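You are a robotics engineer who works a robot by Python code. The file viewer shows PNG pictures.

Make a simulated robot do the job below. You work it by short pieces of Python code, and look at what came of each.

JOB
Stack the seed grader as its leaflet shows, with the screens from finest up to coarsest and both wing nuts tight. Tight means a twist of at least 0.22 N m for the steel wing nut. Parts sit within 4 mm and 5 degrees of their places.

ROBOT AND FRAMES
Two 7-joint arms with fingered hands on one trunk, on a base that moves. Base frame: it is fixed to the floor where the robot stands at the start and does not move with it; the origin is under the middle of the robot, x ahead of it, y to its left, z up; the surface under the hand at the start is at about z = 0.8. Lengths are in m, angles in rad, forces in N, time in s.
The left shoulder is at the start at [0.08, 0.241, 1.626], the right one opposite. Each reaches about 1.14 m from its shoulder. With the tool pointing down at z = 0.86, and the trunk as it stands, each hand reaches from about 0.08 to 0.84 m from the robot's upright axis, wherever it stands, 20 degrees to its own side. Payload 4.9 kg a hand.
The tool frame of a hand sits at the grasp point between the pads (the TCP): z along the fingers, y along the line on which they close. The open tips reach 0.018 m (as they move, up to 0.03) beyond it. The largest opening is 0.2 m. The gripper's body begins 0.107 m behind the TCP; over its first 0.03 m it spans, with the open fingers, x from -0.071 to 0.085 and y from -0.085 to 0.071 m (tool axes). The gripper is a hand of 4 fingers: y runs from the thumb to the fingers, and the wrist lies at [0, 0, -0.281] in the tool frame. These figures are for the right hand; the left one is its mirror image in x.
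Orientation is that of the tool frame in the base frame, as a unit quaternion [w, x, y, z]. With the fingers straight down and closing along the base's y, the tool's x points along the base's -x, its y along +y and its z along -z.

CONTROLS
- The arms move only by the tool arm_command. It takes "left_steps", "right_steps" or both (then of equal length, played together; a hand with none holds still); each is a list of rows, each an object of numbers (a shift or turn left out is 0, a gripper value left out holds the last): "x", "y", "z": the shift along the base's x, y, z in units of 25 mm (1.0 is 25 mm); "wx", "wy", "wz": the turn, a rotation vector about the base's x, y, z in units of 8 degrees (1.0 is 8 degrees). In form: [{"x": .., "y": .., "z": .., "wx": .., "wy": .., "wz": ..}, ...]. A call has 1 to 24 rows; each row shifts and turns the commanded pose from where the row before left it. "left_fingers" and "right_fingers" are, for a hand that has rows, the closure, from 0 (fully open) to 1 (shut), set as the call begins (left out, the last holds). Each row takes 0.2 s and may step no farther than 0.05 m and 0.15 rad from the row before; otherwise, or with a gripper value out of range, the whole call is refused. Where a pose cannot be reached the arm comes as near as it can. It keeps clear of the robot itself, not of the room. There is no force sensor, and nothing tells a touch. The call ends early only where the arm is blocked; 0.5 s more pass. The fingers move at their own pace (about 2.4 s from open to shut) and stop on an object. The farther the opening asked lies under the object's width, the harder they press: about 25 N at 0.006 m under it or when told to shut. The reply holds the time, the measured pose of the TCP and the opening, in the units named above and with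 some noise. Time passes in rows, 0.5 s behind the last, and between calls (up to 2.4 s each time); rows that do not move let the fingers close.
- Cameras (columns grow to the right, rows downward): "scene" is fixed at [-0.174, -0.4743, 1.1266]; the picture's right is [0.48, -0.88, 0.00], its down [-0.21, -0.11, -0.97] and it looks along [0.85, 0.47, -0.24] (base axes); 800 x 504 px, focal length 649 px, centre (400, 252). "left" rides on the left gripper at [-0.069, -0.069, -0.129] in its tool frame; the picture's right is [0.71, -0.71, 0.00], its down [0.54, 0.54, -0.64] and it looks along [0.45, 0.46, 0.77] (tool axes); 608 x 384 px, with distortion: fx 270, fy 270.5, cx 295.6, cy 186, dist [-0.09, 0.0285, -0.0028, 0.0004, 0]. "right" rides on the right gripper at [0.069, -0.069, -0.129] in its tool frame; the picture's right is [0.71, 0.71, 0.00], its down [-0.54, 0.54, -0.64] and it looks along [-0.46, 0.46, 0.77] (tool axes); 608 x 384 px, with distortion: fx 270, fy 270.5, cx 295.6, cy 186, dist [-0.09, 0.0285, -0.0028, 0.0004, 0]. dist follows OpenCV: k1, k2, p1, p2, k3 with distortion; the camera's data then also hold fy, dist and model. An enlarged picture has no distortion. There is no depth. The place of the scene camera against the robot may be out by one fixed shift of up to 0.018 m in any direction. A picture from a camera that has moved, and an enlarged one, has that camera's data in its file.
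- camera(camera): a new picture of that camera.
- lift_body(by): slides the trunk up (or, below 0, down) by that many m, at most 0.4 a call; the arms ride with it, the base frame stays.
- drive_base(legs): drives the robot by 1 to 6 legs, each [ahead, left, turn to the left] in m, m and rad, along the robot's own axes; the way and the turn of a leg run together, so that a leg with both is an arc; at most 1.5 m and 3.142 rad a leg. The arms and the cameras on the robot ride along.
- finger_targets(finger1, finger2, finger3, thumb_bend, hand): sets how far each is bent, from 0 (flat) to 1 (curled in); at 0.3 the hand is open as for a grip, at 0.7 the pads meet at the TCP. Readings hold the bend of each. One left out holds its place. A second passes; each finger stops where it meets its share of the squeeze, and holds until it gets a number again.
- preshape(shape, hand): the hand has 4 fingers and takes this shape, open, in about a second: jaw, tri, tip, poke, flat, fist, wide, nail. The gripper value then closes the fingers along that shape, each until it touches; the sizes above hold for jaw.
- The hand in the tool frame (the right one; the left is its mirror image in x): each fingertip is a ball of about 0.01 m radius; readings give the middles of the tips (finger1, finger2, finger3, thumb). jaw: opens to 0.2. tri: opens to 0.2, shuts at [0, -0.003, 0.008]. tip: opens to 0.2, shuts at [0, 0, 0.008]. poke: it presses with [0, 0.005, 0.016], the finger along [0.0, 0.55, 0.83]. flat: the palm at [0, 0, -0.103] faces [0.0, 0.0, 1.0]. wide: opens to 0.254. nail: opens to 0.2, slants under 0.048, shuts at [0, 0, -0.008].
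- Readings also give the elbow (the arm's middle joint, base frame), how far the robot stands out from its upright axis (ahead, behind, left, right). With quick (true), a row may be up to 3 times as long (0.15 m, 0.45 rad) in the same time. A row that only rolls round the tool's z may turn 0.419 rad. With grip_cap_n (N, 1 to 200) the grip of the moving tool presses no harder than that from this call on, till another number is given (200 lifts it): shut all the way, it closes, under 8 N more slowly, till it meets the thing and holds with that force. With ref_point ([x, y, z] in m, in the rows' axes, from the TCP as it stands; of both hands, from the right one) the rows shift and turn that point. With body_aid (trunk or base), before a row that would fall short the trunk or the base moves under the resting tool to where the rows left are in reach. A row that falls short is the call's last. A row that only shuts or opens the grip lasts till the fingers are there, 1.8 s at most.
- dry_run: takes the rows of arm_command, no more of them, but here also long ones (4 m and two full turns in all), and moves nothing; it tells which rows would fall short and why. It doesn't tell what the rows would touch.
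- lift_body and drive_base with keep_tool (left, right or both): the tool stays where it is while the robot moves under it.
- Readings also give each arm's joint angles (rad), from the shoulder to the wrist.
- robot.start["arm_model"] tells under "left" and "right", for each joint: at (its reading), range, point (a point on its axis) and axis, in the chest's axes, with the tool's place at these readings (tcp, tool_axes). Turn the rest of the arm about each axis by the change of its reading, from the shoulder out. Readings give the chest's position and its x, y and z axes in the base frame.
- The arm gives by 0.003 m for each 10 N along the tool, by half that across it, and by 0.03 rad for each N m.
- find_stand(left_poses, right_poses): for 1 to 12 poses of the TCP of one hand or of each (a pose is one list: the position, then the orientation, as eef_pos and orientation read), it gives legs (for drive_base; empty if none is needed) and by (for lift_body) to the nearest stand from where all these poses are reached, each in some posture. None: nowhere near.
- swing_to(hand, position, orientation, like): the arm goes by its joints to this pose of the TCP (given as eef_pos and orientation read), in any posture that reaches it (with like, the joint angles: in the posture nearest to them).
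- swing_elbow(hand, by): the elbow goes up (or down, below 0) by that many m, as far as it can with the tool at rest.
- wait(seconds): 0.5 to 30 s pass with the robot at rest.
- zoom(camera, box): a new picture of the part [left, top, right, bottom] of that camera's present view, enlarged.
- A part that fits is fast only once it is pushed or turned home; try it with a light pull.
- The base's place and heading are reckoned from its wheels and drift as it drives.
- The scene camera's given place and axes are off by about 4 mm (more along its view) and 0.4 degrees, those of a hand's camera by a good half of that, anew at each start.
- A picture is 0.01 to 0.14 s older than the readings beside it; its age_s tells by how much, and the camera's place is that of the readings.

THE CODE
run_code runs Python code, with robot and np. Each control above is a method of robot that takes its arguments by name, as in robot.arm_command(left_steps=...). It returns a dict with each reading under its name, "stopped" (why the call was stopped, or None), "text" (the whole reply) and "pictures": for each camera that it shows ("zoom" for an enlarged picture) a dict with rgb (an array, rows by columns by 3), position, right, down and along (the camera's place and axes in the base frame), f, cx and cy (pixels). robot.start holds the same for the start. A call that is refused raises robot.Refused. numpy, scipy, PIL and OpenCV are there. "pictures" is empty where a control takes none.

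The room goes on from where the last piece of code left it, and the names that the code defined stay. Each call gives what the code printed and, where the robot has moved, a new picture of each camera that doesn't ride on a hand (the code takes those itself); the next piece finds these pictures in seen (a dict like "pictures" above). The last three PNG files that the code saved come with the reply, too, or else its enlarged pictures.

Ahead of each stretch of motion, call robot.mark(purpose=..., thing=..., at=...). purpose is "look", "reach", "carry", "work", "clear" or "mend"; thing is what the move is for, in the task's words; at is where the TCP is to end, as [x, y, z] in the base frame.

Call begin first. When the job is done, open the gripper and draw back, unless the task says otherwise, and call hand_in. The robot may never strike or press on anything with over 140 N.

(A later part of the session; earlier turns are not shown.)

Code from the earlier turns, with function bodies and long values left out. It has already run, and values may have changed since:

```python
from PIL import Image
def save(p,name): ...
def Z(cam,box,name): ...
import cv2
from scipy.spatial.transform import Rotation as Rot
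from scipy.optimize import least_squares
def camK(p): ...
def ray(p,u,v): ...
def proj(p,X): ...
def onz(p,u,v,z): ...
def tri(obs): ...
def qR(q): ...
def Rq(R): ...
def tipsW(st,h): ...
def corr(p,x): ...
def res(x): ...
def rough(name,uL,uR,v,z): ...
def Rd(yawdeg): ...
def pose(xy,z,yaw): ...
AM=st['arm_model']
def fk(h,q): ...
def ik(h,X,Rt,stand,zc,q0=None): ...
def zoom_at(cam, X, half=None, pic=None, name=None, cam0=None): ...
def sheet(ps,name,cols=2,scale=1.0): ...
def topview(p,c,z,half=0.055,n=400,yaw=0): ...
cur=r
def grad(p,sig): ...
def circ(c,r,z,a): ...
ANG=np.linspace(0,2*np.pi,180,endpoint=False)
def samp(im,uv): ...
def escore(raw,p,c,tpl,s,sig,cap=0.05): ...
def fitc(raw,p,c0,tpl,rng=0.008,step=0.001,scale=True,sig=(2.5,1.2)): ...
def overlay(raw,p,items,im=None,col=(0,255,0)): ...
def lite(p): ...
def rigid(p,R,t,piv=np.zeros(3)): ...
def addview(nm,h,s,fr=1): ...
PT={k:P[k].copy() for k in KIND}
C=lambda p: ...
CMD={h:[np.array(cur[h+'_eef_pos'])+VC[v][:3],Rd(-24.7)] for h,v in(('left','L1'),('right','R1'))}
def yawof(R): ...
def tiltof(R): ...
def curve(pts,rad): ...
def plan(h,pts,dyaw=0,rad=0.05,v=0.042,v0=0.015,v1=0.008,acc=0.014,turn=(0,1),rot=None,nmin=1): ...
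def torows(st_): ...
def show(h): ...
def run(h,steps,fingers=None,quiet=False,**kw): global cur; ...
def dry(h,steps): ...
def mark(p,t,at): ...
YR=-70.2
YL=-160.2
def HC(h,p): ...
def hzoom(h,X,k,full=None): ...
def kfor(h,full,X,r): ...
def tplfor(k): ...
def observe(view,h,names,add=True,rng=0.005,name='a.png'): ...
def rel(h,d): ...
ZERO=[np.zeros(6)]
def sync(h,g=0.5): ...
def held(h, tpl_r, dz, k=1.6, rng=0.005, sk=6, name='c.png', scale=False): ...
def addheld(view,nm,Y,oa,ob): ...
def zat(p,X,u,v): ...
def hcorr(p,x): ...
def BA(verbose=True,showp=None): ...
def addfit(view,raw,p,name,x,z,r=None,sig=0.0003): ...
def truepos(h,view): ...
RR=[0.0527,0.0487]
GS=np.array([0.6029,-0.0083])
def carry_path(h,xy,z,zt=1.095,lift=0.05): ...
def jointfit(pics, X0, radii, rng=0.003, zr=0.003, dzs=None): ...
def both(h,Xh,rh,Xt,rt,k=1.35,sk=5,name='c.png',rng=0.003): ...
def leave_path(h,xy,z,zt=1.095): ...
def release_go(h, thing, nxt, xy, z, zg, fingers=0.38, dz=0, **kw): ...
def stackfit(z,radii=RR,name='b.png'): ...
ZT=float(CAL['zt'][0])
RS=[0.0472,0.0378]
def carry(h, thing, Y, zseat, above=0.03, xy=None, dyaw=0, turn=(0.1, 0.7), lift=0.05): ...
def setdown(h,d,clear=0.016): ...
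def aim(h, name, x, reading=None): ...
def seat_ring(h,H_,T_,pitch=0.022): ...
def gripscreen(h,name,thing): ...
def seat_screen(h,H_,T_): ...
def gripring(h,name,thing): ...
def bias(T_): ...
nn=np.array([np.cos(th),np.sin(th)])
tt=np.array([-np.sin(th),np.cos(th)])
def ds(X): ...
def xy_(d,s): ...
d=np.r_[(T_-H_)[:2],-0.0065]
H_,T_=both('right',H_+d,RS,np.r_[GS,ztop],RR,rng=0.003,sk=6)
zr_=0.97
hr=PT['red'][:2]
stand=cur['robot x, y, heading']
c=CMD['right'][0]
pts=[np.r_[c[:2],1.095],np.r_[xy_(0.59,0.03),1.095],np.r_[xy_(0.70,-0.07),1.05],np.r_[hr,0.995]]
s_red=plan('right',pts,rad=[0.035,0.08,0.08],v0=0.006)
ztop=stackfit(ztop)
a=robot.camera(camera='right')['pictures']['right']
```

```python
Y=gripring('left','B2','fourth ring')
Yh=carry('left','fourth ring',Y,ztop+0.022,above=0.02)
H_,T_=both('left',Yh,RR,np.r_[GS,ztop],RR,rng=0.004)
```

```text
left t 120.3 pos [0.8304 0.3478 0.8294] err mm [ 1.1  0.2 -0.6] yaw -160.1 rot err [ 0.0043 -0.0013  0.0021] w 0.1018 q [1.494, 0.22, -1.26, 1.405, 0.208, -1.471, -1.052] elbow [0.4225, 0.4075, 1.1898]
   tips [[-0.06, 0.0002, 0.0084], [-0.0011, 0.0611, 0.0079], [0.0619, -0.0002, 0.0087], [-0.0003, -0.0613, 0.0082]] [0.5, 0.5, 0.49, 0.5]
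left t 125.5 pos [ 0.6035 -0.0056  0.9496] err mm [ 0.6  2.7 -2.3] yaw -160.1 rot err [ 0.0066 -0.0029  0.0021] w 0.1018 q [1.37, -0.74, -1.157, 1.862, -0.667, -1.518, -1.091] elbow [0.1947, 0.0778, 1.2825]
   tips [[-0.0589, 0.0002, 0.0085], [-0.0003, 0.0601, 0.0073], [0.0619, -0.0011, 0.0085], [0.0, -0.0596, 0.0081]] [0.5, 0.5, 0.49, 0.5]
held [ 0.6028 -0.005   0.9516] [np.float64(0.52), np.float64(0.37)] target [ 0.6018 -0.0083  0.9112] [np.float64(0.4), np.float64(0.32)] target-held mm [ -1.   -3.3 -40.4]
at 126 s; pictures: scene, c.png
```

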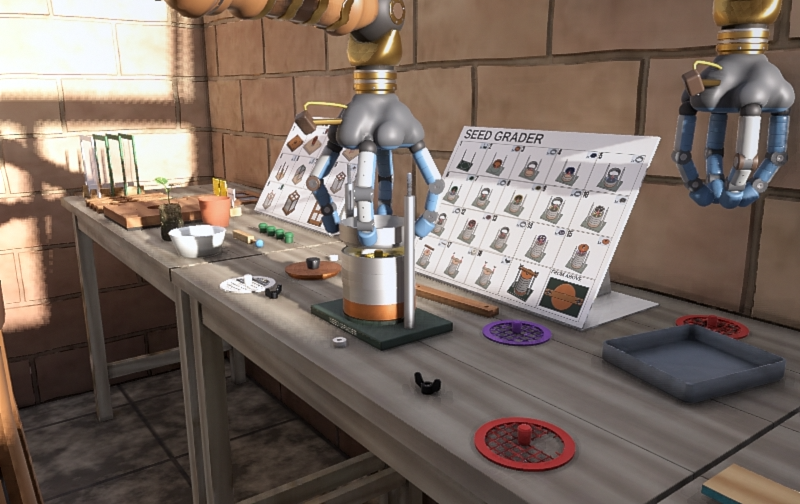

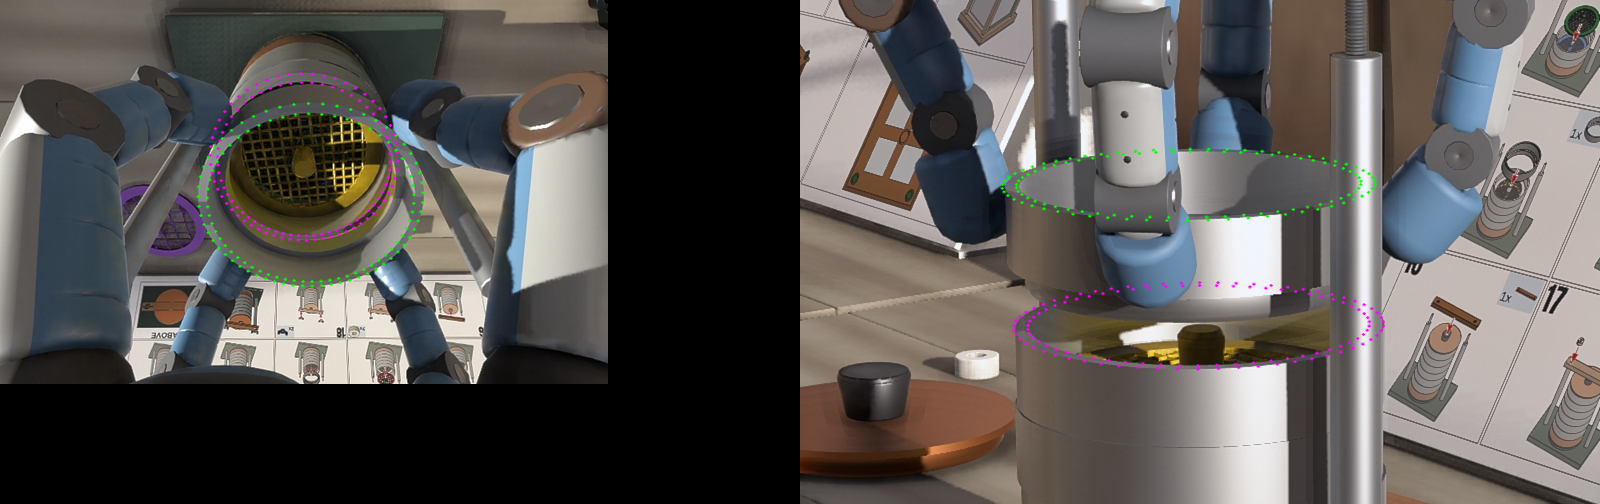

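```python
def seat_ring(h,H_,T_,pitch=0.022,radii=RR):
    d=T_-H_+[0,0,pitch-0.0007];setdown(h,d,clear=0.012)
    b=zoom_at('scene',np.r_[GS,T_[2]+0.01],half=6,name='b.png');a=hzoom(h,H_+d,1.6)
    X,s=jointfit([(a,HC(h,a),1),(b,C(b),1)],H_+d,radii,rng=0.002);print('now',X,s,'above seat mm %.1f'%((X[2]-ztop-pitch)*1000));return X
X=seat_ring('left',H_,bias(T_))
```

```text
left t 126.5 pos [ 0.6024 -0.0074  0.9309] err mm [-0.   4.2 -1.9] yaw -160.1 rot err [ 0.0066 -0.0029  0.0021] w 0.1018 q [1.374, -0.724, -1.15, 1.815, -0.654, -1.485, -1.072] elbow [0.197, 0.0805, 1.2787]
   tips [[-0.0589, 0.0002, 0.0085], [-0.0003, 0.0601, 0.0073], [0.0616, 0.0002, 0.008], [0.0, -0.0596, 0.0081]] [0.5, 0.5, 0.49, 0.5]
now [ 0.6028 -0.0089  0.933 ] [np.float64(0.55), np.float64(0.38)] above seat mm 0.1
at 126 s; pictures: scene, b.png
```

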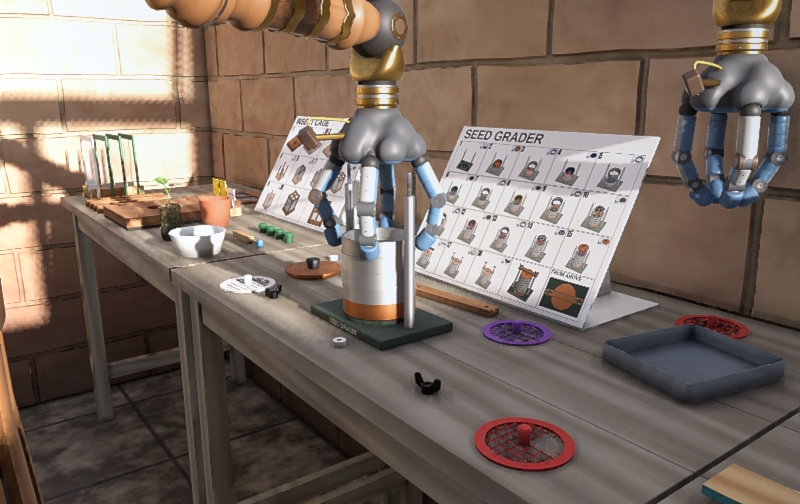

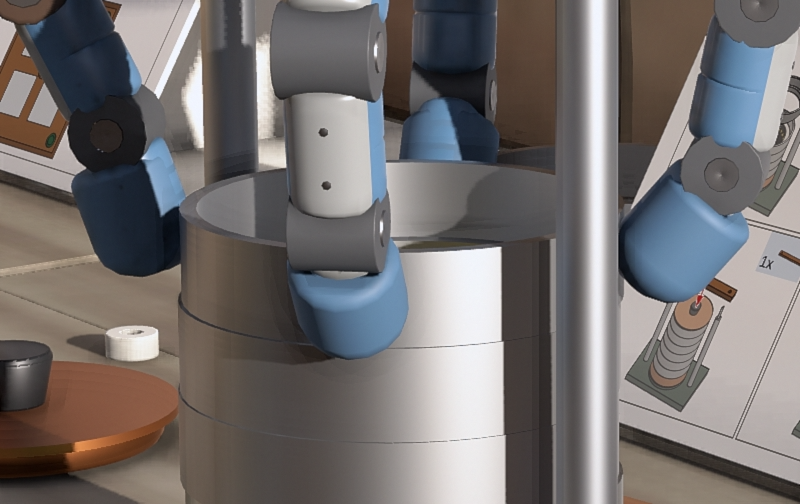

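```python
sync('left',0.6)
release_go('left','fourth ring','white screen',PT['white'][:2],0.89,ZT+0.023)
ztop=stackfit(ztop+0.022)
o=observe('L15','left',['white'],add=False);aim('left','white',o['white'])
```

```text
left t 131.6 pos [0.6622 0.2905 0.8908] err mm [ 2.1 -0.6  0.8] yaw -160.2 rot err [ 0.0043 -0.0013  0.0002] w 0.1228 q [1.559, -0.525, -0.773, 1.93, -0.356, -1.536, -1.637] elbow [0.2714, 0.1419, 1.2215]
   tips [[-0.0706, 0.0004, 0.0077], [-0.0003, 0.0712, 0.0075], [0.0708, -0.0013, 0.0085], [0.0, -0.0705, 0.0078]] [0.45, 0.45, 0.45, 0.45]
stack rim z 0.9330, right of axis 0.7 mm
white d mm [-0.6  2.3] scale 1.005 score 0.77
at 132 s; pictures: scene, b.png, a.png
```

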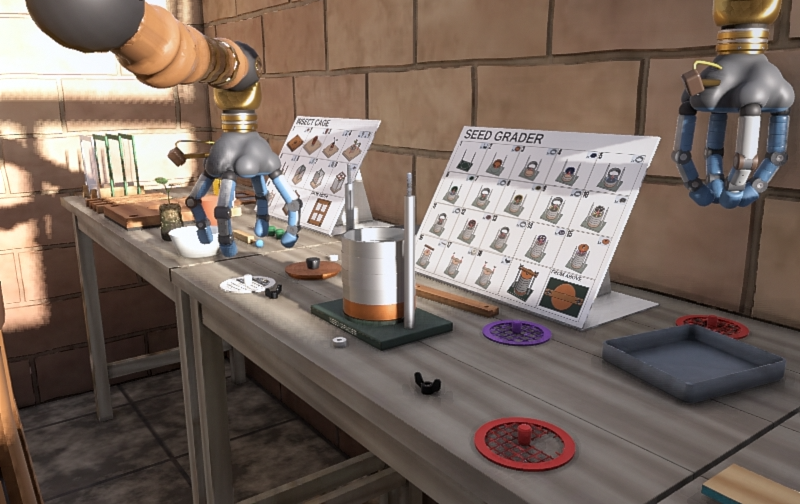

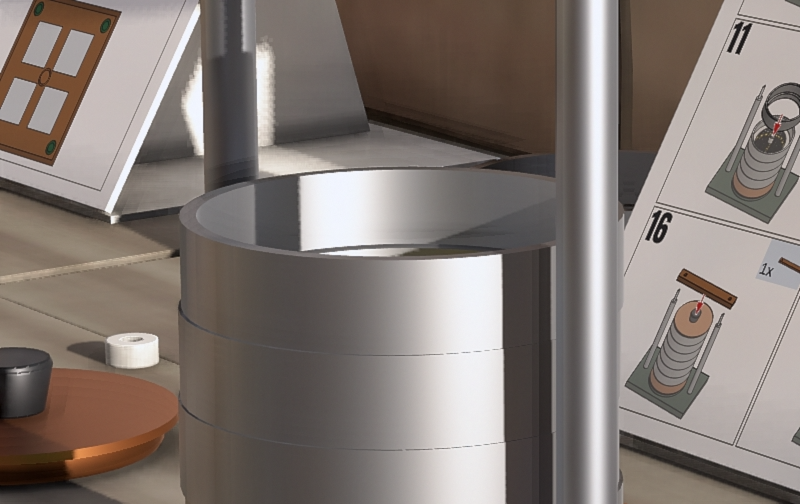

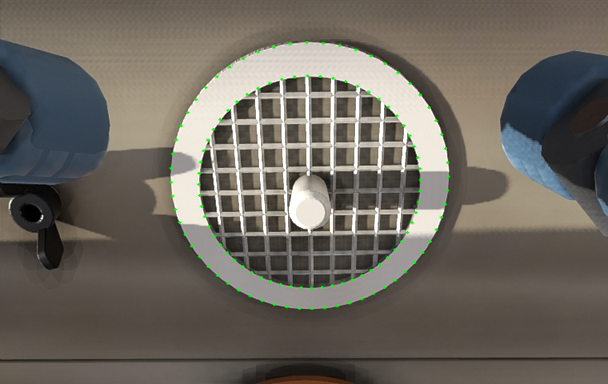

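```python
def inhand(h,X):
    sync(h,0.7);R=qR(cur[h+'_orientation']);tp=np.array(cur[h+'_fingertips'])
    off=R@np.array([(tp[0,0]+tp[2,0])/2,(tp[1,1]+tp[3,1])/2,0])
    return np.r_[CMD[h][0][:2]+off[:2],X[2]]
Y=inhand('left',gripscreen('left','white','white screen'))
Yh=carry('left','white screen',Y,ztop-0.016,above=0.028)
H_,T_=both('left',Yh,RS,np.r_[GS,ztop],RR,rng=0.004)
```

```text
left t 134.8 pos [0.6593 0.2948 0.8238] err mm [-0.8  3.7 -0.8] yaw -160.1 rot err [ 0.0066 -0.0029  0.0021] w 0.0073 q [1.552, -0.487, -0.733, 1.763, -0.323, -1.391, -1.614] elbow [0.2794, 0.1559, 1.2139]
   tips [[-0.0139, 0.0011, 0.0085], [-0.0014, 0.014, 0.009], [0.0142, -0.0005, 0.009], [-0.0001, -0.0128, 0.008]] [0.68, 0.68, 0.68, 0.68]
left t 138.7 pos [ 0.6018 -0.0078  0.9646] err mm [-0.8 -0.  -0.1] yaw -160.1 rot err [ 0.0066 -0.0029  0.0021] w 0.0065 q [1.389, -0.78, -1.162, 1.892, -0.703, -1.525, -1.122] elbow [0.1912, 0.0627, 1.2976]
   tips [[-0.0139, 0.0011, 0.0085], [0.0001, 0.0154, 0.0088], [0.0142, -0.0005, 0.009], [-0.0001, -0.0128, 0.008]] [0.69, 0.68, 0.68, 0.69]
held [ 0.601  -0.0075  0.9439] [np.float64(0.47), np.float64(0.36)] target [ 0.6065 -0.0074  0.9321] [np.float64(0.38), np.float64(0.4)] target-held mm [  5.5   0.2 -11.8]
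at 139 s; pictures: scene, c.png
```

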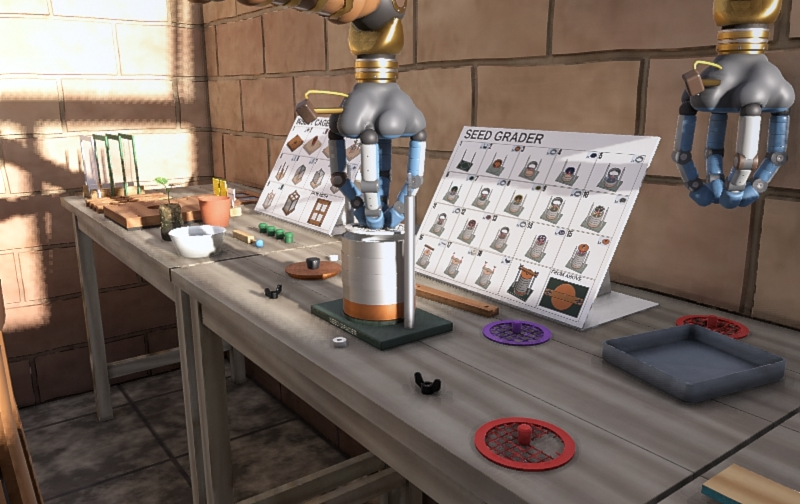

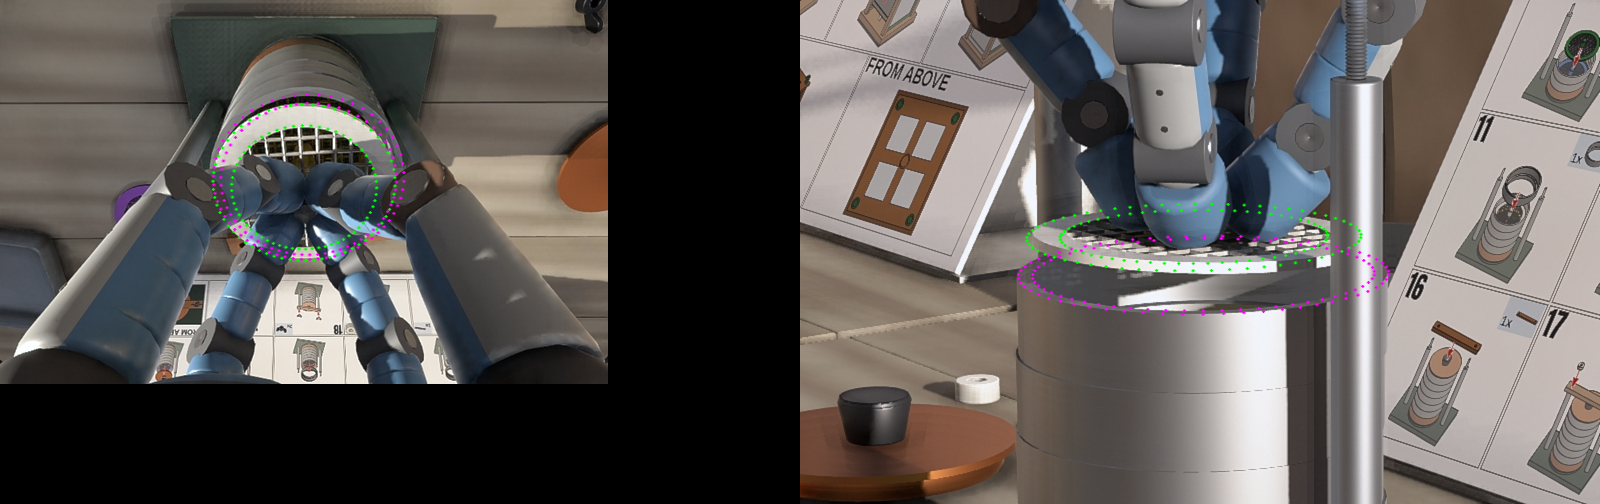

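```python
def circ3(c,r,nrm,a=ANG):
    n=np.array(nrm,float);n/=np.linalg.norm(n);e1=np.cross([0,1,0],n);e1/=np.linalg.norm(e1);e2=np.cross(n,e1)
    return np.array(c)+r*(np.outer(np.cos(a),e1)+np.outer(np.sin(a),e2))
b=zoom_at('scene',np.r_[GS,0.94],half=6);a=hzoom('left',np.r_[GS-0.035*nn,0.94],2.8)
Tn=np.array([0.6028,-0.0089,0.933])
def big(p,k=2): return cv2.resize(np.asarray(p['rgb'] if isinstance(p,dict) else p).astype(np.uint8),None,fx=k,fy=k,interpolation=cv2.INTER_CUBIC)
Image.fromarray(big(overlay(b,C(b),[(Tn,r_,Tn[2]) for r_ in RR],col=(255,0,255))[150:350,150:650],3)).save('b.png')
Image.fromarray(big(overlay(a,HC('left',a),[(Tn,r_,Tn[2]) for r_ in RR],col=(255,0,255),im=overlay(a,HC('left',a),[(H_,r_,H_[2]) for r_ in RS])))).save('a.png')
```

```text
at 139 s; pictures: b.png, a.png
```

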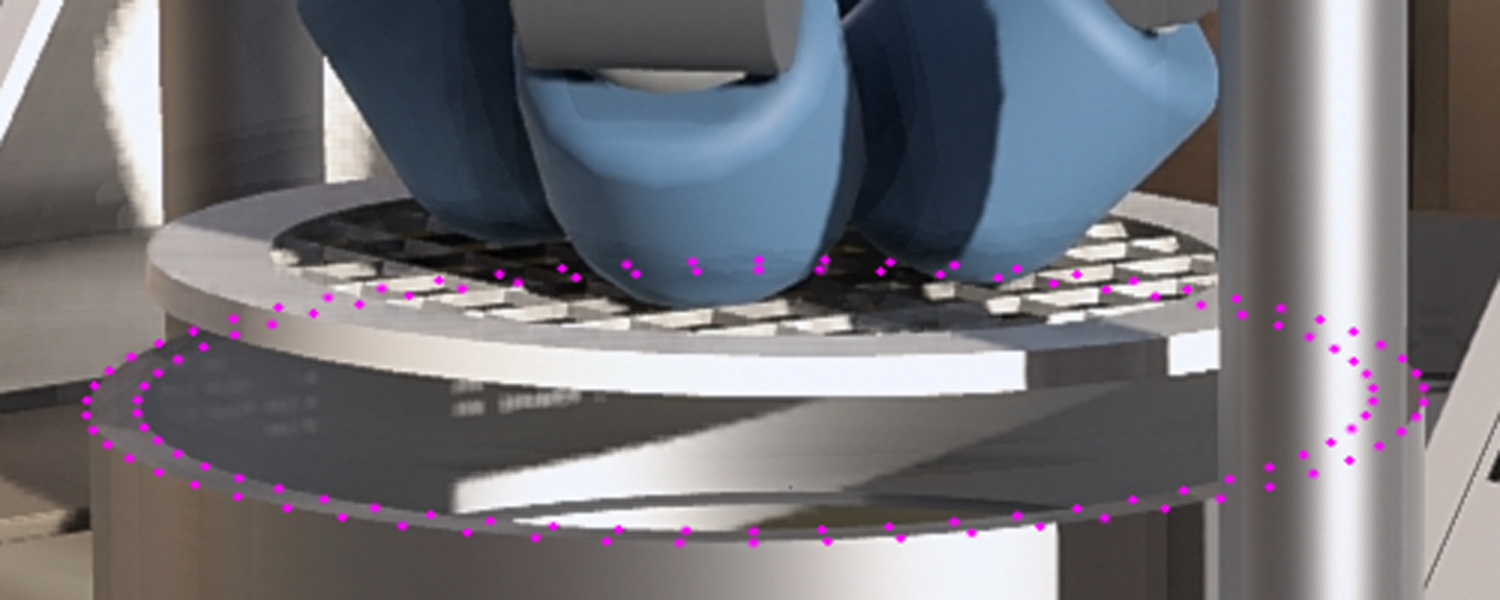

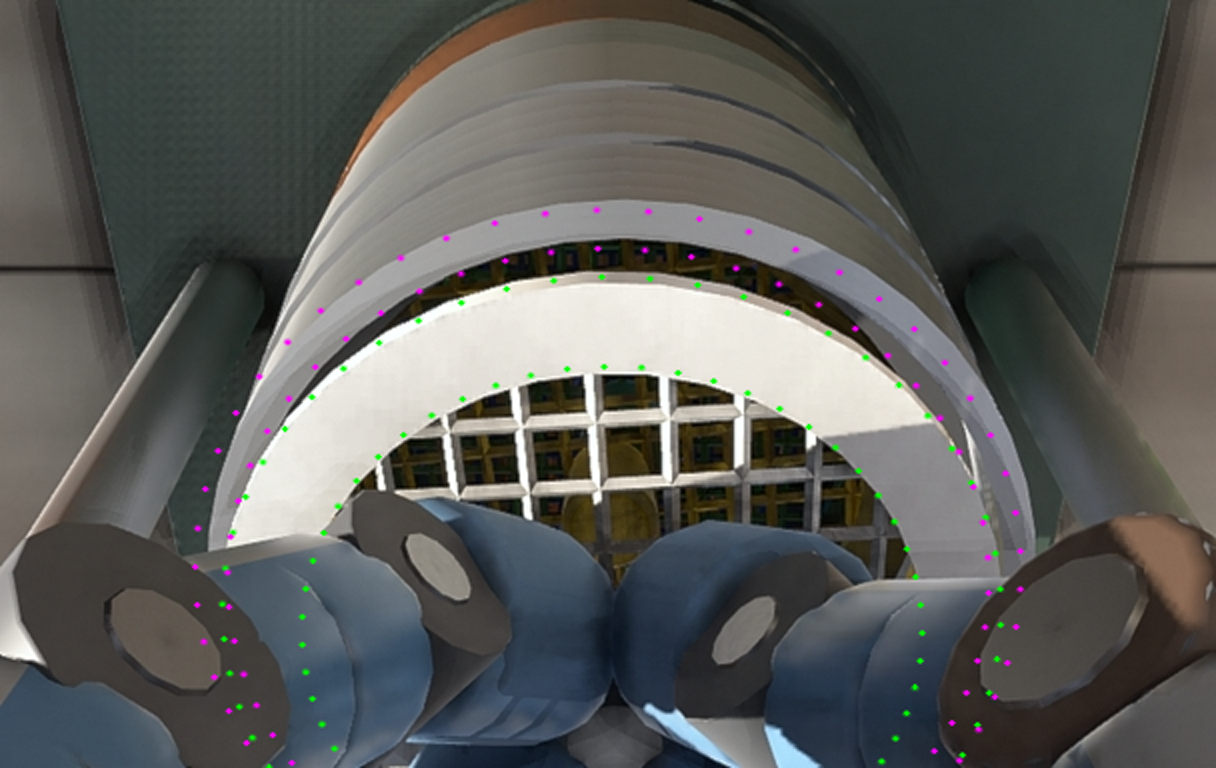

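```python
H_=np.array([0.6011,-0.0071,0.9455]);T_=np.array([0.6027,-0.0074,0.933])
seat_screen('left',H_,T_)
```

```text
left t 139.9 pos [ 0.6027 -0.0081  0.9374] err mm [-1.5 -0.   1.2] yaw -160.1 rot err [ 0.0066 -0.0029  0.0021] w 0.007 q [1.391, -0.754, -1.141, 1.831, -0.677, -1.478, -1.103] elbow [0.1971, 0.0699, 1.2905]
   tips [[-0.0139, 0.0011, 0.0085], [0.0001, 0.0154, 0.0088], [0.0142, -0.0005, 0.009], [-0.0001, -0.0128, 0.008]] [0.69, 0.68, 0.68, 0.69]
asked -28.5, went -27.2 mm
at 140 s; pictures: scene, b.png
```

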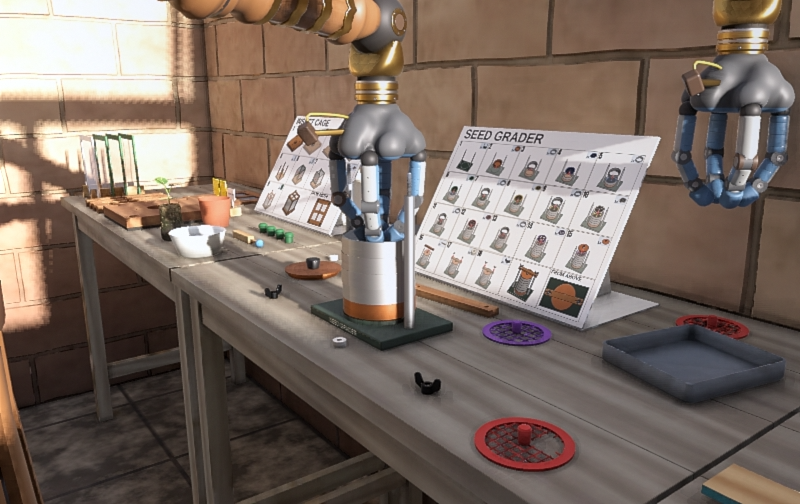

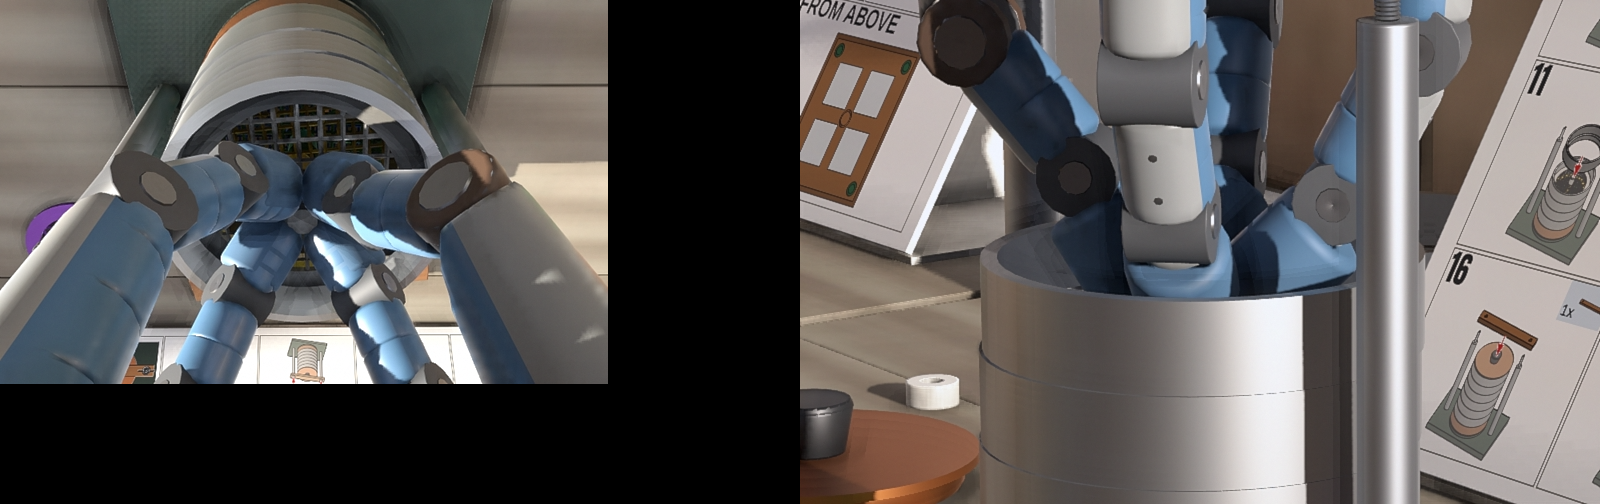

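```python
c=CMD['left'][0];hc=PT['C'][:2]
pts=[np.r_[c[:2],1.095],np.r_[xy_(0.59,0.41),1.095],np.r_[xy_(0.72,0.553),1.03],np.r_[hc,0.98],np.r_[hc,0.938]]
s_=plan('left',pts,rad=[0.035,0.06,0.07,0.03],v0=0.006);dry('left',s_)
mark('clear','white screen',np.r_[hc,0.938])
run('left',ZERO*2+s_,fingers=0.885)
mark('reach','fifth ring',np.r_[hc,0.852])
ztop=stackfit(ztop)
o=observe('L16','left',['C'],add=False)
a=robot.camera(camera='left')['pictures']['left'];pa=HC('left',a);im=np.asarray(a['rgb']).astype(np.uint8).copy()
for t in np.linspace(0,1,12):
    u,v=proj(pa,np.r_[xy_(0.7558+0.15*t,0.4515),ZT+0.2645*t])[0];cv2.circle(im,(int(u),int(v)),2,(0,255,0),-1)
Image.fromarray(big(im)).save('c.png')
```

```text
19 rows; left hand would fall short: row 10, 11, 12, 13, 14, 15, 16, 17, 18 (row 10: joint 1, 6 at its end (1 is at the shoulder); short by 0.007 m and 0.0 rad; another posture of the arm reaches the last pose; with body_aid the robot looks for a place from which the rows are in reach)
left fingertips at the last pose, as now bent (base frame): [[0.986, 0.136, 0.93], [1.004, 0.127, 0.929], [1.012, 0.146, 0.929], [0.995, 0.153, 0.93]]
left t 144.6 pos [0.741  0.1399 1.0829] err mm [-259.3   -1.   144.9] yaw -160.1 rot err [ 0.0003 -0.002   0.0021] w 0.0229 q [1.843, -0.424, -1.58, 2.063, -0.471, -2.014, -1.272] elbow [0.3453, 0.1451, 1.2201]
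   tips [[-0.0209, 0.0003, 0.0082], [-0.0005, 0.0208, 0.0081], [0.0212, 0.0007, 0.008], [-0.0004, -0.0218, 0.008]] [0.66, 0.65, 0.65, 0.65]
stack rim z 0.9330, right of axis 0.7 mm
C d mm [-0.   0.7] scale 1.001 score 0.32
at 145 s; pictures: scene, b.png, a.png, c.png
```

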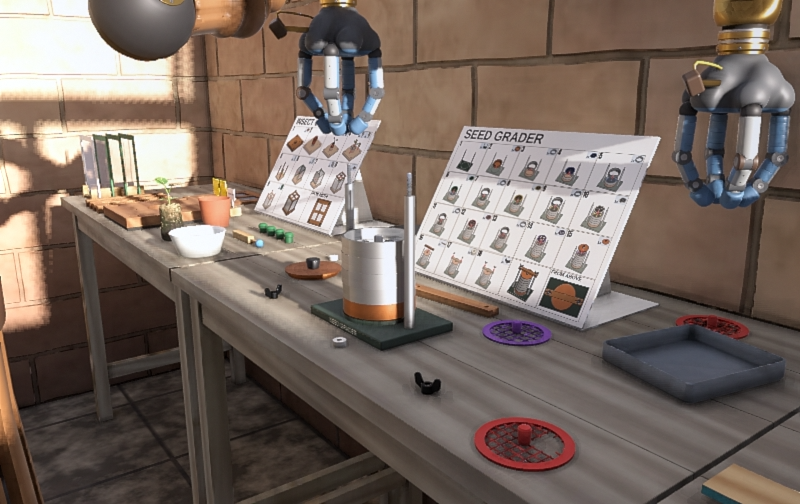

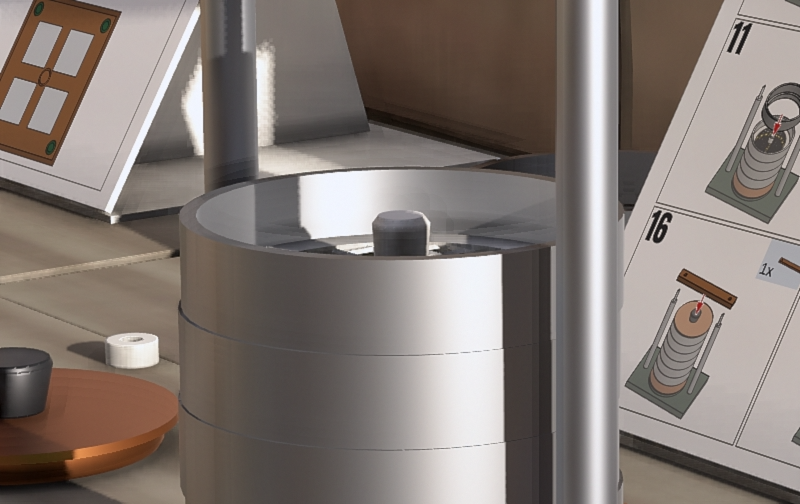

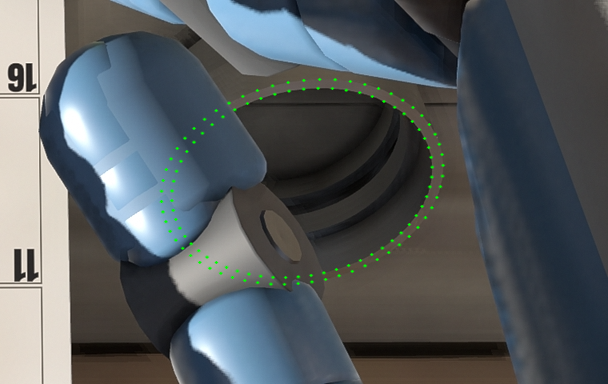

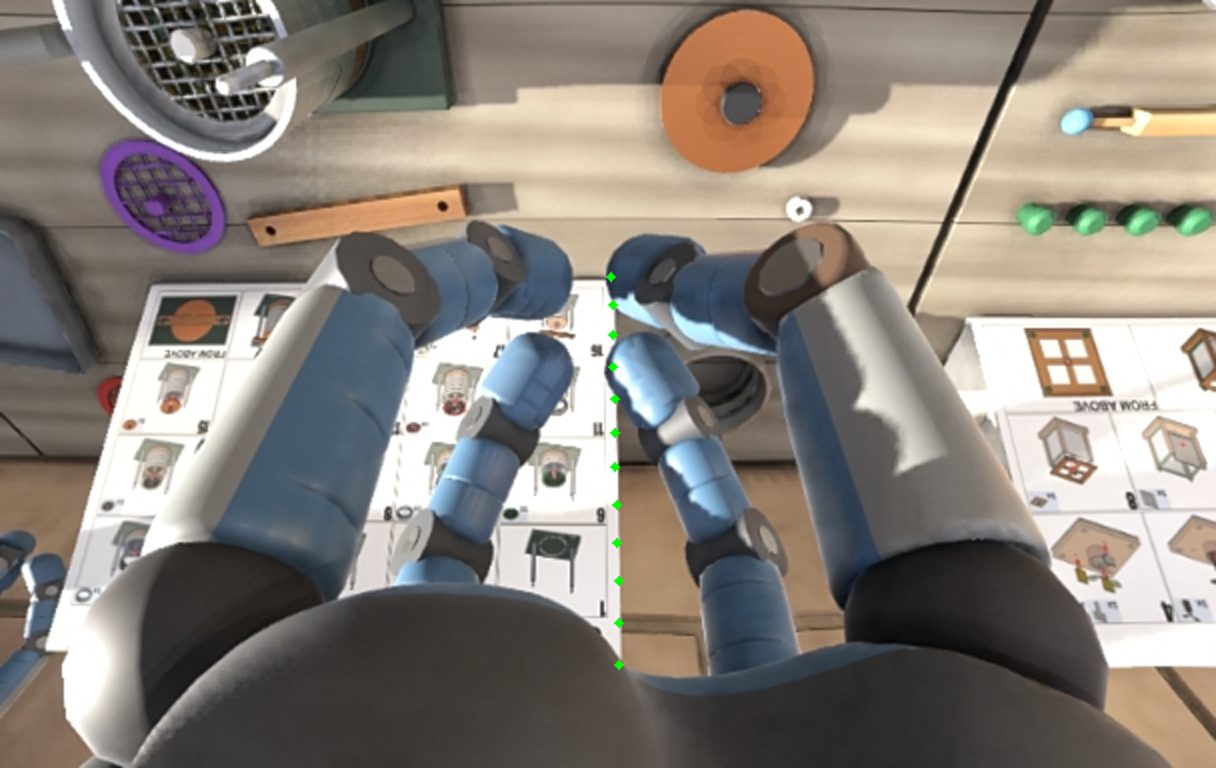

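```python
print(cur['stopped'],cur['text'][:400])
CMD['left'][0]=np.array(cur['left_eef_pos'])
def tryp(h,pts,rad,**kw):
    s_=plan(h,pts,rad=rad,**kw);t=robot.dry_run(**{h+'_steps':torows(s_[:24])})['text'];print(len(s_),t);return s_
print(ds(CMD['left'][0]))
s1=tryp('left',[np.r_[xy_(0.66,0.545),1.0],np.r_[hc,0.96],np.r_[hc,0.938]],[0.06,0.02])
s2=tryp('left',[np.r_[xy_(0.62,0.54),0.98],np.r_[hc,0.96],np.r_[hc,0.938]],[0.06,0.02])
s3=tryp('left',[np.r_[xy_(0.62,0.56),1.02],np.r_[hc,0.96],np.r_[hc,0.938]],[0.06,0.02])
```

```text
None t: 144.6
left_eef_pos: [0.741, 0.1399, 1.0829]
left_orientation: [0.0, 0.985, 0.173, 0.001]
left_width: 0.0229
left_shape: jaw
left_bend: [0.66, 0.65, 0.65, 0.65]
left_fingertips: [[-0.0209, 0.0003, 0.0082], [-0.0005, 0.0208, 0.0081], [0.0212, 0.0007, 0.008], [-0.0004, -0.0218, 0.008]]
left_joint angles: [1.843, -0.424, -1.58, 2.063, -0.471, -2.014, -1.272]
left_elbow: [0.3453, 0.1451, 1.2201]
lef
[0.6163 0.4346]
10 left hand would fall short: row 1, 2, 3, 4, 5, 6, 7, 8, 9 (row 1: joint 1, 6 at its end (1 is at the shoulder); short by 0.02 m and 0.0 rad; another posture of the arm reaches the last pose; with body_aid the robot looks for a place from which the rows are in reach)
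left fingertips at the last pose, as now bent (base frame): [[0.98, 0.136, 0.928], [1.006, 0.123, 0.929], [1.019, 0.15, 0.929], [0.992, 0.163, 0.928]]
11 left hand would fall short: row 2, 4, 5, 6, 7, 8, 9, 10 (row 2: joint 1, 6 at its end (1 is at the shoulder); short by 0.023 m and 0.0 rad; another posture of the arm reaches the last pose; with body_aid the robot looks for a place from which the rows are in reach)
left fingertips at the last pose, as now bent (base frame): [[0.98, 0.136, 0.928], [1.006, 0.123, 0.928], [1.019, 0.15, 0.928], [0.992, 0.163, 0.928]]
11 left hand would fall short: row 1, 2, 3, 4, 5, 6, 7, 8, 9, 10 (row 1: joint 1, 6 at its end (1 is at the shoulder); short by 0.011 m and 0.0 rad; another posture of the arm reaches the last pose; with body_aid the robot looks for a place from which the rows are in reach)
left fingertips at the last pose, as now bent (base frame): [[0.98, 0.136, 0.929], [1.006, 0.123, 0.929], [1.019, 0.15, 0.929], [0.992, 0.163, 0.929]]
at 145 s; pictures: scene
```

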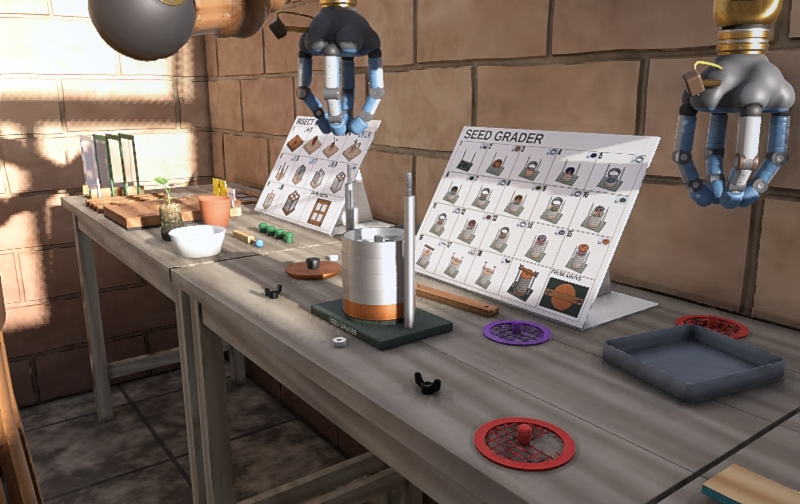

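```python
def fkW(h,q):
    p,R,el=fk(h,q);A=np.array(cur['chest axes']).T;c=np.array(cur['chest position'])
    return c+A@p,A@R,c+A@el
q0=np.array(cur['left_joint angles']);print(fkW('left',q0)[0],cur['left_eef_pos'])
def ikW(h,X,Rt,qref,w=0.3):
    rg=np.array(AM[h]['range'])
    def f(q):
        p,R,_=fkW(h,q);return np.r_[(p-X)*1000,Rot.from_matrix(R@Rt.T).as_rotvec()*300,w*(q-qref)]
    so=least_squares(f,np.clip(qref,rg[:,0]+1e-3,rg[:,1]-1e-3),bounds=(rg[:,0],rg[:,1]));return so.x
for tgt,qr in((np.r_[xy_(0.72,0.555),1.02],[0.9,0.8,-1.6,1.5,0.8,-1.5,-0.7]),(np.r_[hc,0.96],[0.6,0.85,-1.4,1.0,0.85,-1.35,-0.7])):
    q1=ikW('left',tgt,Rd(YL),np.array(qr));print(np.round(q1,2))
    for t in np.linspace(0,1,9):
        p,R,el=fkW('left',q0+(q1-q0)*t);print('  ',ds(p),round(p[2],3),'tilt',np.round(tiltof(R),1),'elbow',ds(el),round(el[2],2))
```

```text
[0.736  0.1429 1.0847] [0.741, 0.1399, 1.0829]
[ 1.14  0.75 -1.52  1.62  0.75 -1.64 -0.37]
   [0.6104 0.4352] 1.085 tilt [-0.3  0.1] elbow [0.2558 0.2734] 1.22
   [0.6131 0.4397] 1.048 tilt [-1.4 -0.6] elbow [0.2297 0.3273] 1.2
   [0.6152 0.4488] 1.017 tilt [-1.9 -0.9] elbow [0.2135 0.3866] 1.18
   [0.6187 0.4629] 0.993 tilt [-1.9 -1. ] elbow [0.2081 0.4486] 1.18
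   [0.6258 0.4813] 0.977 tilt [-1.6 -1. ] elbow [0.2139 0.5105] 1.19
   [0.6384 0.5024] 0.97 tilt [-1. -1.] elbow [0.2306 0.5693] 1.2
   [0.658  0.5237] 0.975 tilt [-0.5 -0.9] elbow [0.257  0.6224] 1.23
   [0.6853 0.5423] 0.991 tilt [-0.1 -0.6] elbow [0.2915 0.6673] 1.26
   [0.72  0.555] 1.02 tilt [-0. -0.] elbow [0.3322 0.7021] 1.3
[ 0.69  0.87 -1.32  1.01  0.85 -1.38 -0.5 ]
   [0.6104 0.4352] 1.085 tilt [-0.3  0.1] elbow [0.2558 0.2734] 1.22
   [0.6072 0.4229] 1.015 tilt [ 1.  -1.7] elbow [0.2223 0.331 ] 1.19
   [0.6    0.4258] 0.952 tilt [ 2.7 -3.2] elbow [0.2074 0.3963] 1.18
   [0.5975 0.4448] 0.903 tilt [ 4.3 -4.7] elbow [0.2124 0.4634] 1.18
   [0.6083 0.4756] 0.87 tilt [ 5.4 -5.8] elbow [0.2369 0.5258] 1.19
   [0.6386 0.5103] 0.858 tilt [ 5.7 -6.4] elbow [0.2785 0.5778] 1.21
   [0.6911 0.5394] 0.868 tilt [ 4.9 -5.8] elbow [0.3332 0.6145] 1.25
   [0.7641 0.5529] 0.902 tilt [ 3.  -3.8] elbow [0.3957 0.6326] 1.29
   [0.8518 0.5431] 0.96 tilt [-0. -0.] elbow [0.4599 0.6305] 1.34
at 145 s; pictures: none, as the robot has not moved
```

```python
tgt=np.r_[xy_(0.72,0.555),1.02];q1=ikW('left',tgt,Rd(YL),np.array([0.9,0.8,-1.6,1.5,0.8,-1.5,-0.7]))
mark('reach','fifth ring',np.r_[hc,0.852])
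r=robot.swing_to(hand='left',position=[float(a) for a in tgt],orientation=Rq(Rd(YL)),like=[float(a) for a in q1]);cur=r
CMD['left']=[tgt.copy(),Rd(YL)];print(r['stopped']);show('left')
def go(h,s_,**kw):
    t=robot.dry_run(**{h+'_steps':torows(s_[:24])})['text']
    if 'every row is in reach' not in t: print(t);raise RuntimeError('reach')
    r=run(h,s_,**kw)
    e=np.linalg.norm(np.array(cur[h+'_eef_pos'])-CMD[h][0])
    if e>0.012: print(r['text']);raise RuntimeError('off by %.3f'%e)
    return r
hc2=hc+0.003*tt
s_=plan('left',[np.r_[hc2,0.965],np.r_[hc2,0.91]],rad=0.05,v=0.03)
go('left',s_,fingers=0.42)
o=observe('L17','left',['C'],add=False)
a=robot.camera(camera='left')['pictures']['left'];Image.fromarray(big(a)).save('c.png')
```

```text
None
left t 150.3 pos [0.8852 0.2064 1.0193] err mm [-0.1 -0.  -0.7] yaw -160.1 rot err [-0.0003  0.002   0.0021] w 0.0229 q [1.157, 0.724, -1.506, 1.648, 0.726, -1.67, -0.377] elbow [0.5855, 0.5034, 1.2946]
   tips [[-0.0209, 0.0003, 0.0082], [-0.0005, 0.0208, 0.0081], [0.0212, 0.0007, 0.008], [-0.0004, -0.0218, 0.008]] [0.65, 0.65, 0.65, 0.65]
left t 152.3 pos [1.0029 0.1432 0.9092] err mm [ 1.4 -0.5 -0.8] yaw -160.1 rot err [-0.0007  0.0039  0.0021] w 0.115 q [0.646, 0.829, -1.293, 0.89, 0.827, -1.299, -0.55] elbow [0.6737, 0.3651, 1.3309]
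   tips [[-0.067, 0.0001, 0.0081], [0.0007, 0.0669, 0.008], [0.067, -0.0001, 0.0075], [-0.0001, -0.0676, 0.0081]] [0.47, 0.47, 0.47, 0.47]
C d mm [1.7 0.7] scale 1.000 score 0.58
at 152 s; pictures: scene, a.png, c.png
```

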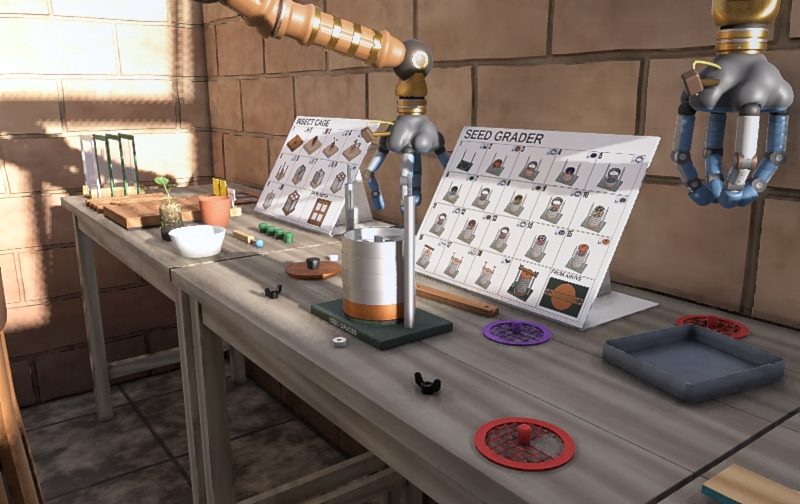

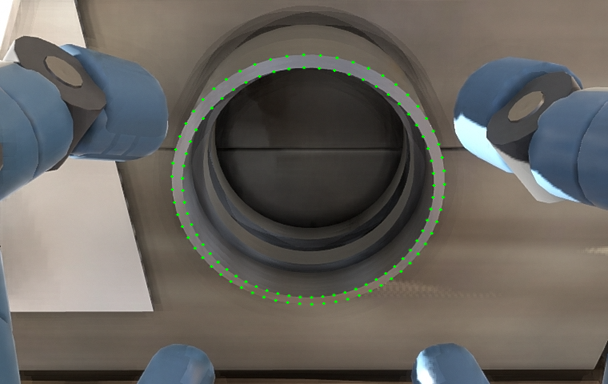

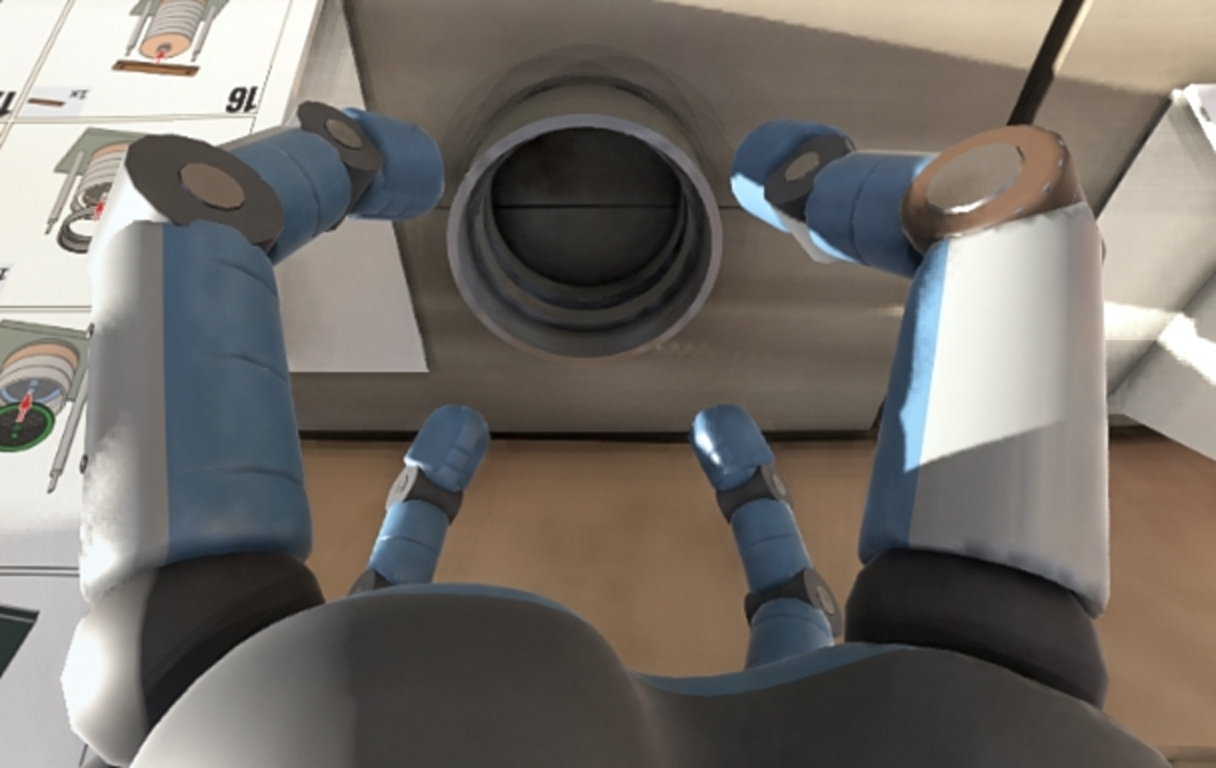

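```python
aim('left','C',o['C'])
def gripring(h,name,thing,f=0.38):
    X=PT[name];mark('reach',thing,np.r_[X[:2],X[2]-0.001])
    narrow=cur[h+'_width']<0.11
    go(h,plan(h,[np.r_[X[:2],X[2]+0.03],np.r_[X[:2],X[2]-0.001]],rad=0.015,v=0.011 if narrow else 0.03,v0=0.006 if narrow else 0.015),fingers=f,quiet=True)
    run(h,ZERO,fingers=1.0,grip_cap_n=15)
    assert 0.095<cur[h+'_width']<0.106
    return X.copy()
Y=inhand('left',gripring('left','C','fifth ring',0.405))
def carry_via(h,thing,Y,zseat,via,rad,above=0.022,xy=None):
    xy=GS if xy is None else xy
    off=np.array(Y)-CMD[h][0];t=xy-off[:2]
    s_=plan(h,via+[np.r_[t,1.095],np.r_[t,zseat+above-off[2]]],rad=rad+[0.035],v0=0.006)
    mark('carry',thing,np.r_[xy,zseat-off[2]]);go(h,s_);return np.r_[xy,zseat+above]
c=CMD['left'][0]
Yh=carry_via('left','fifth ring',Y,ztop+0.022,[c+[0,0,0.06],np.r_[xy_(0.70,0.555),1.01],np.r_[xy_(0.58,0.41),1.095]],[0.035,0.07,0.05])
def both(h,Xh,rh,Xt,rt,k=1.6,sk=6,name='c.png',rng=0.004):
    mid=(np.array(Xh)+np.array(Xt))/2
    a=hzoom(h,mid,k);b=zoom_at('scene',mid,half=sk);pics=[(a,HC(h,a),1),(b,C(b),1)]
    H_,s1=jointfit(pics,np.array(Xh),rh,rng=rng);T_,s2=jointfit(pics,np.array(Xt),rt,rng=0.001,zr=0.0)
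    ims=[overlay(raw,p,[(T_,r_,T_[2]) for r_ in rt],im=overlay(raw,p,[(H_,r_,H_[2]) for r_ in rh]),col=(255,0,255)) for raw,p,w in pics]
    sheet(ims,name);print('held',H_,s1,'target',T_,s2,'target-held mm',np.round((T_-H_)*1000,1))
    return H_,T_
H_,T_=both('left',Yh,RR,np.r_[GS,ztop],RR)
```

```text
left t 155.5 pos [0.9991 0.1414 0.851 ] err mm [-1.2  0.5 -1. ] yaw -160.1 rot err [-0.0003  0.002   0.0021] w 0.1008 q [0.508, 0.82, -1.239, 0.634, 0.859, -1.147, -0.641] elbow [0.6715, 0.3175, 1.3283]
   tips [[-0.0587, 0.0001, 0.0084], [-0.0012, 0.0608, 0.0075], [0.0614, 0.0002, 0.0071], [0.0002, -0.0589, 0.0079]] [0.5, 0.5, 0.5, 0.5]
left t 160.5 pos [ 0.6044 -0.0067  0.9742] err mm [ 3.1  1.2 -1.1] yaw -160.1 rot err [-0.0003  0.002   0.0021] w 0.1003 q [0.824, 0.754, -1.957, 1.913, 0.684, -1.573, 0.464] elbow [0.6243, 0.4075, 1.2911]
   tips [[-0.0587, 0.0001, 0.0084], [0.0001, 0.0613, 0.008], [0.0614, 0.0002, 0.0071], [-0.0002, -0.0588, 0.0081]] [0.51, 0.5, 0.5, 0.5]
held [ 0.6063 -0.0063  0.9758] [np.float64(0.52), np.float64(0.36)] target [ 0.6048 -0.0077  0.9325] [np.float64(0.44), np.float64(0.38)] target-held mm [ -1.5  -1.4 -43.3]
at 161 s; pictures: scene, c.png
```

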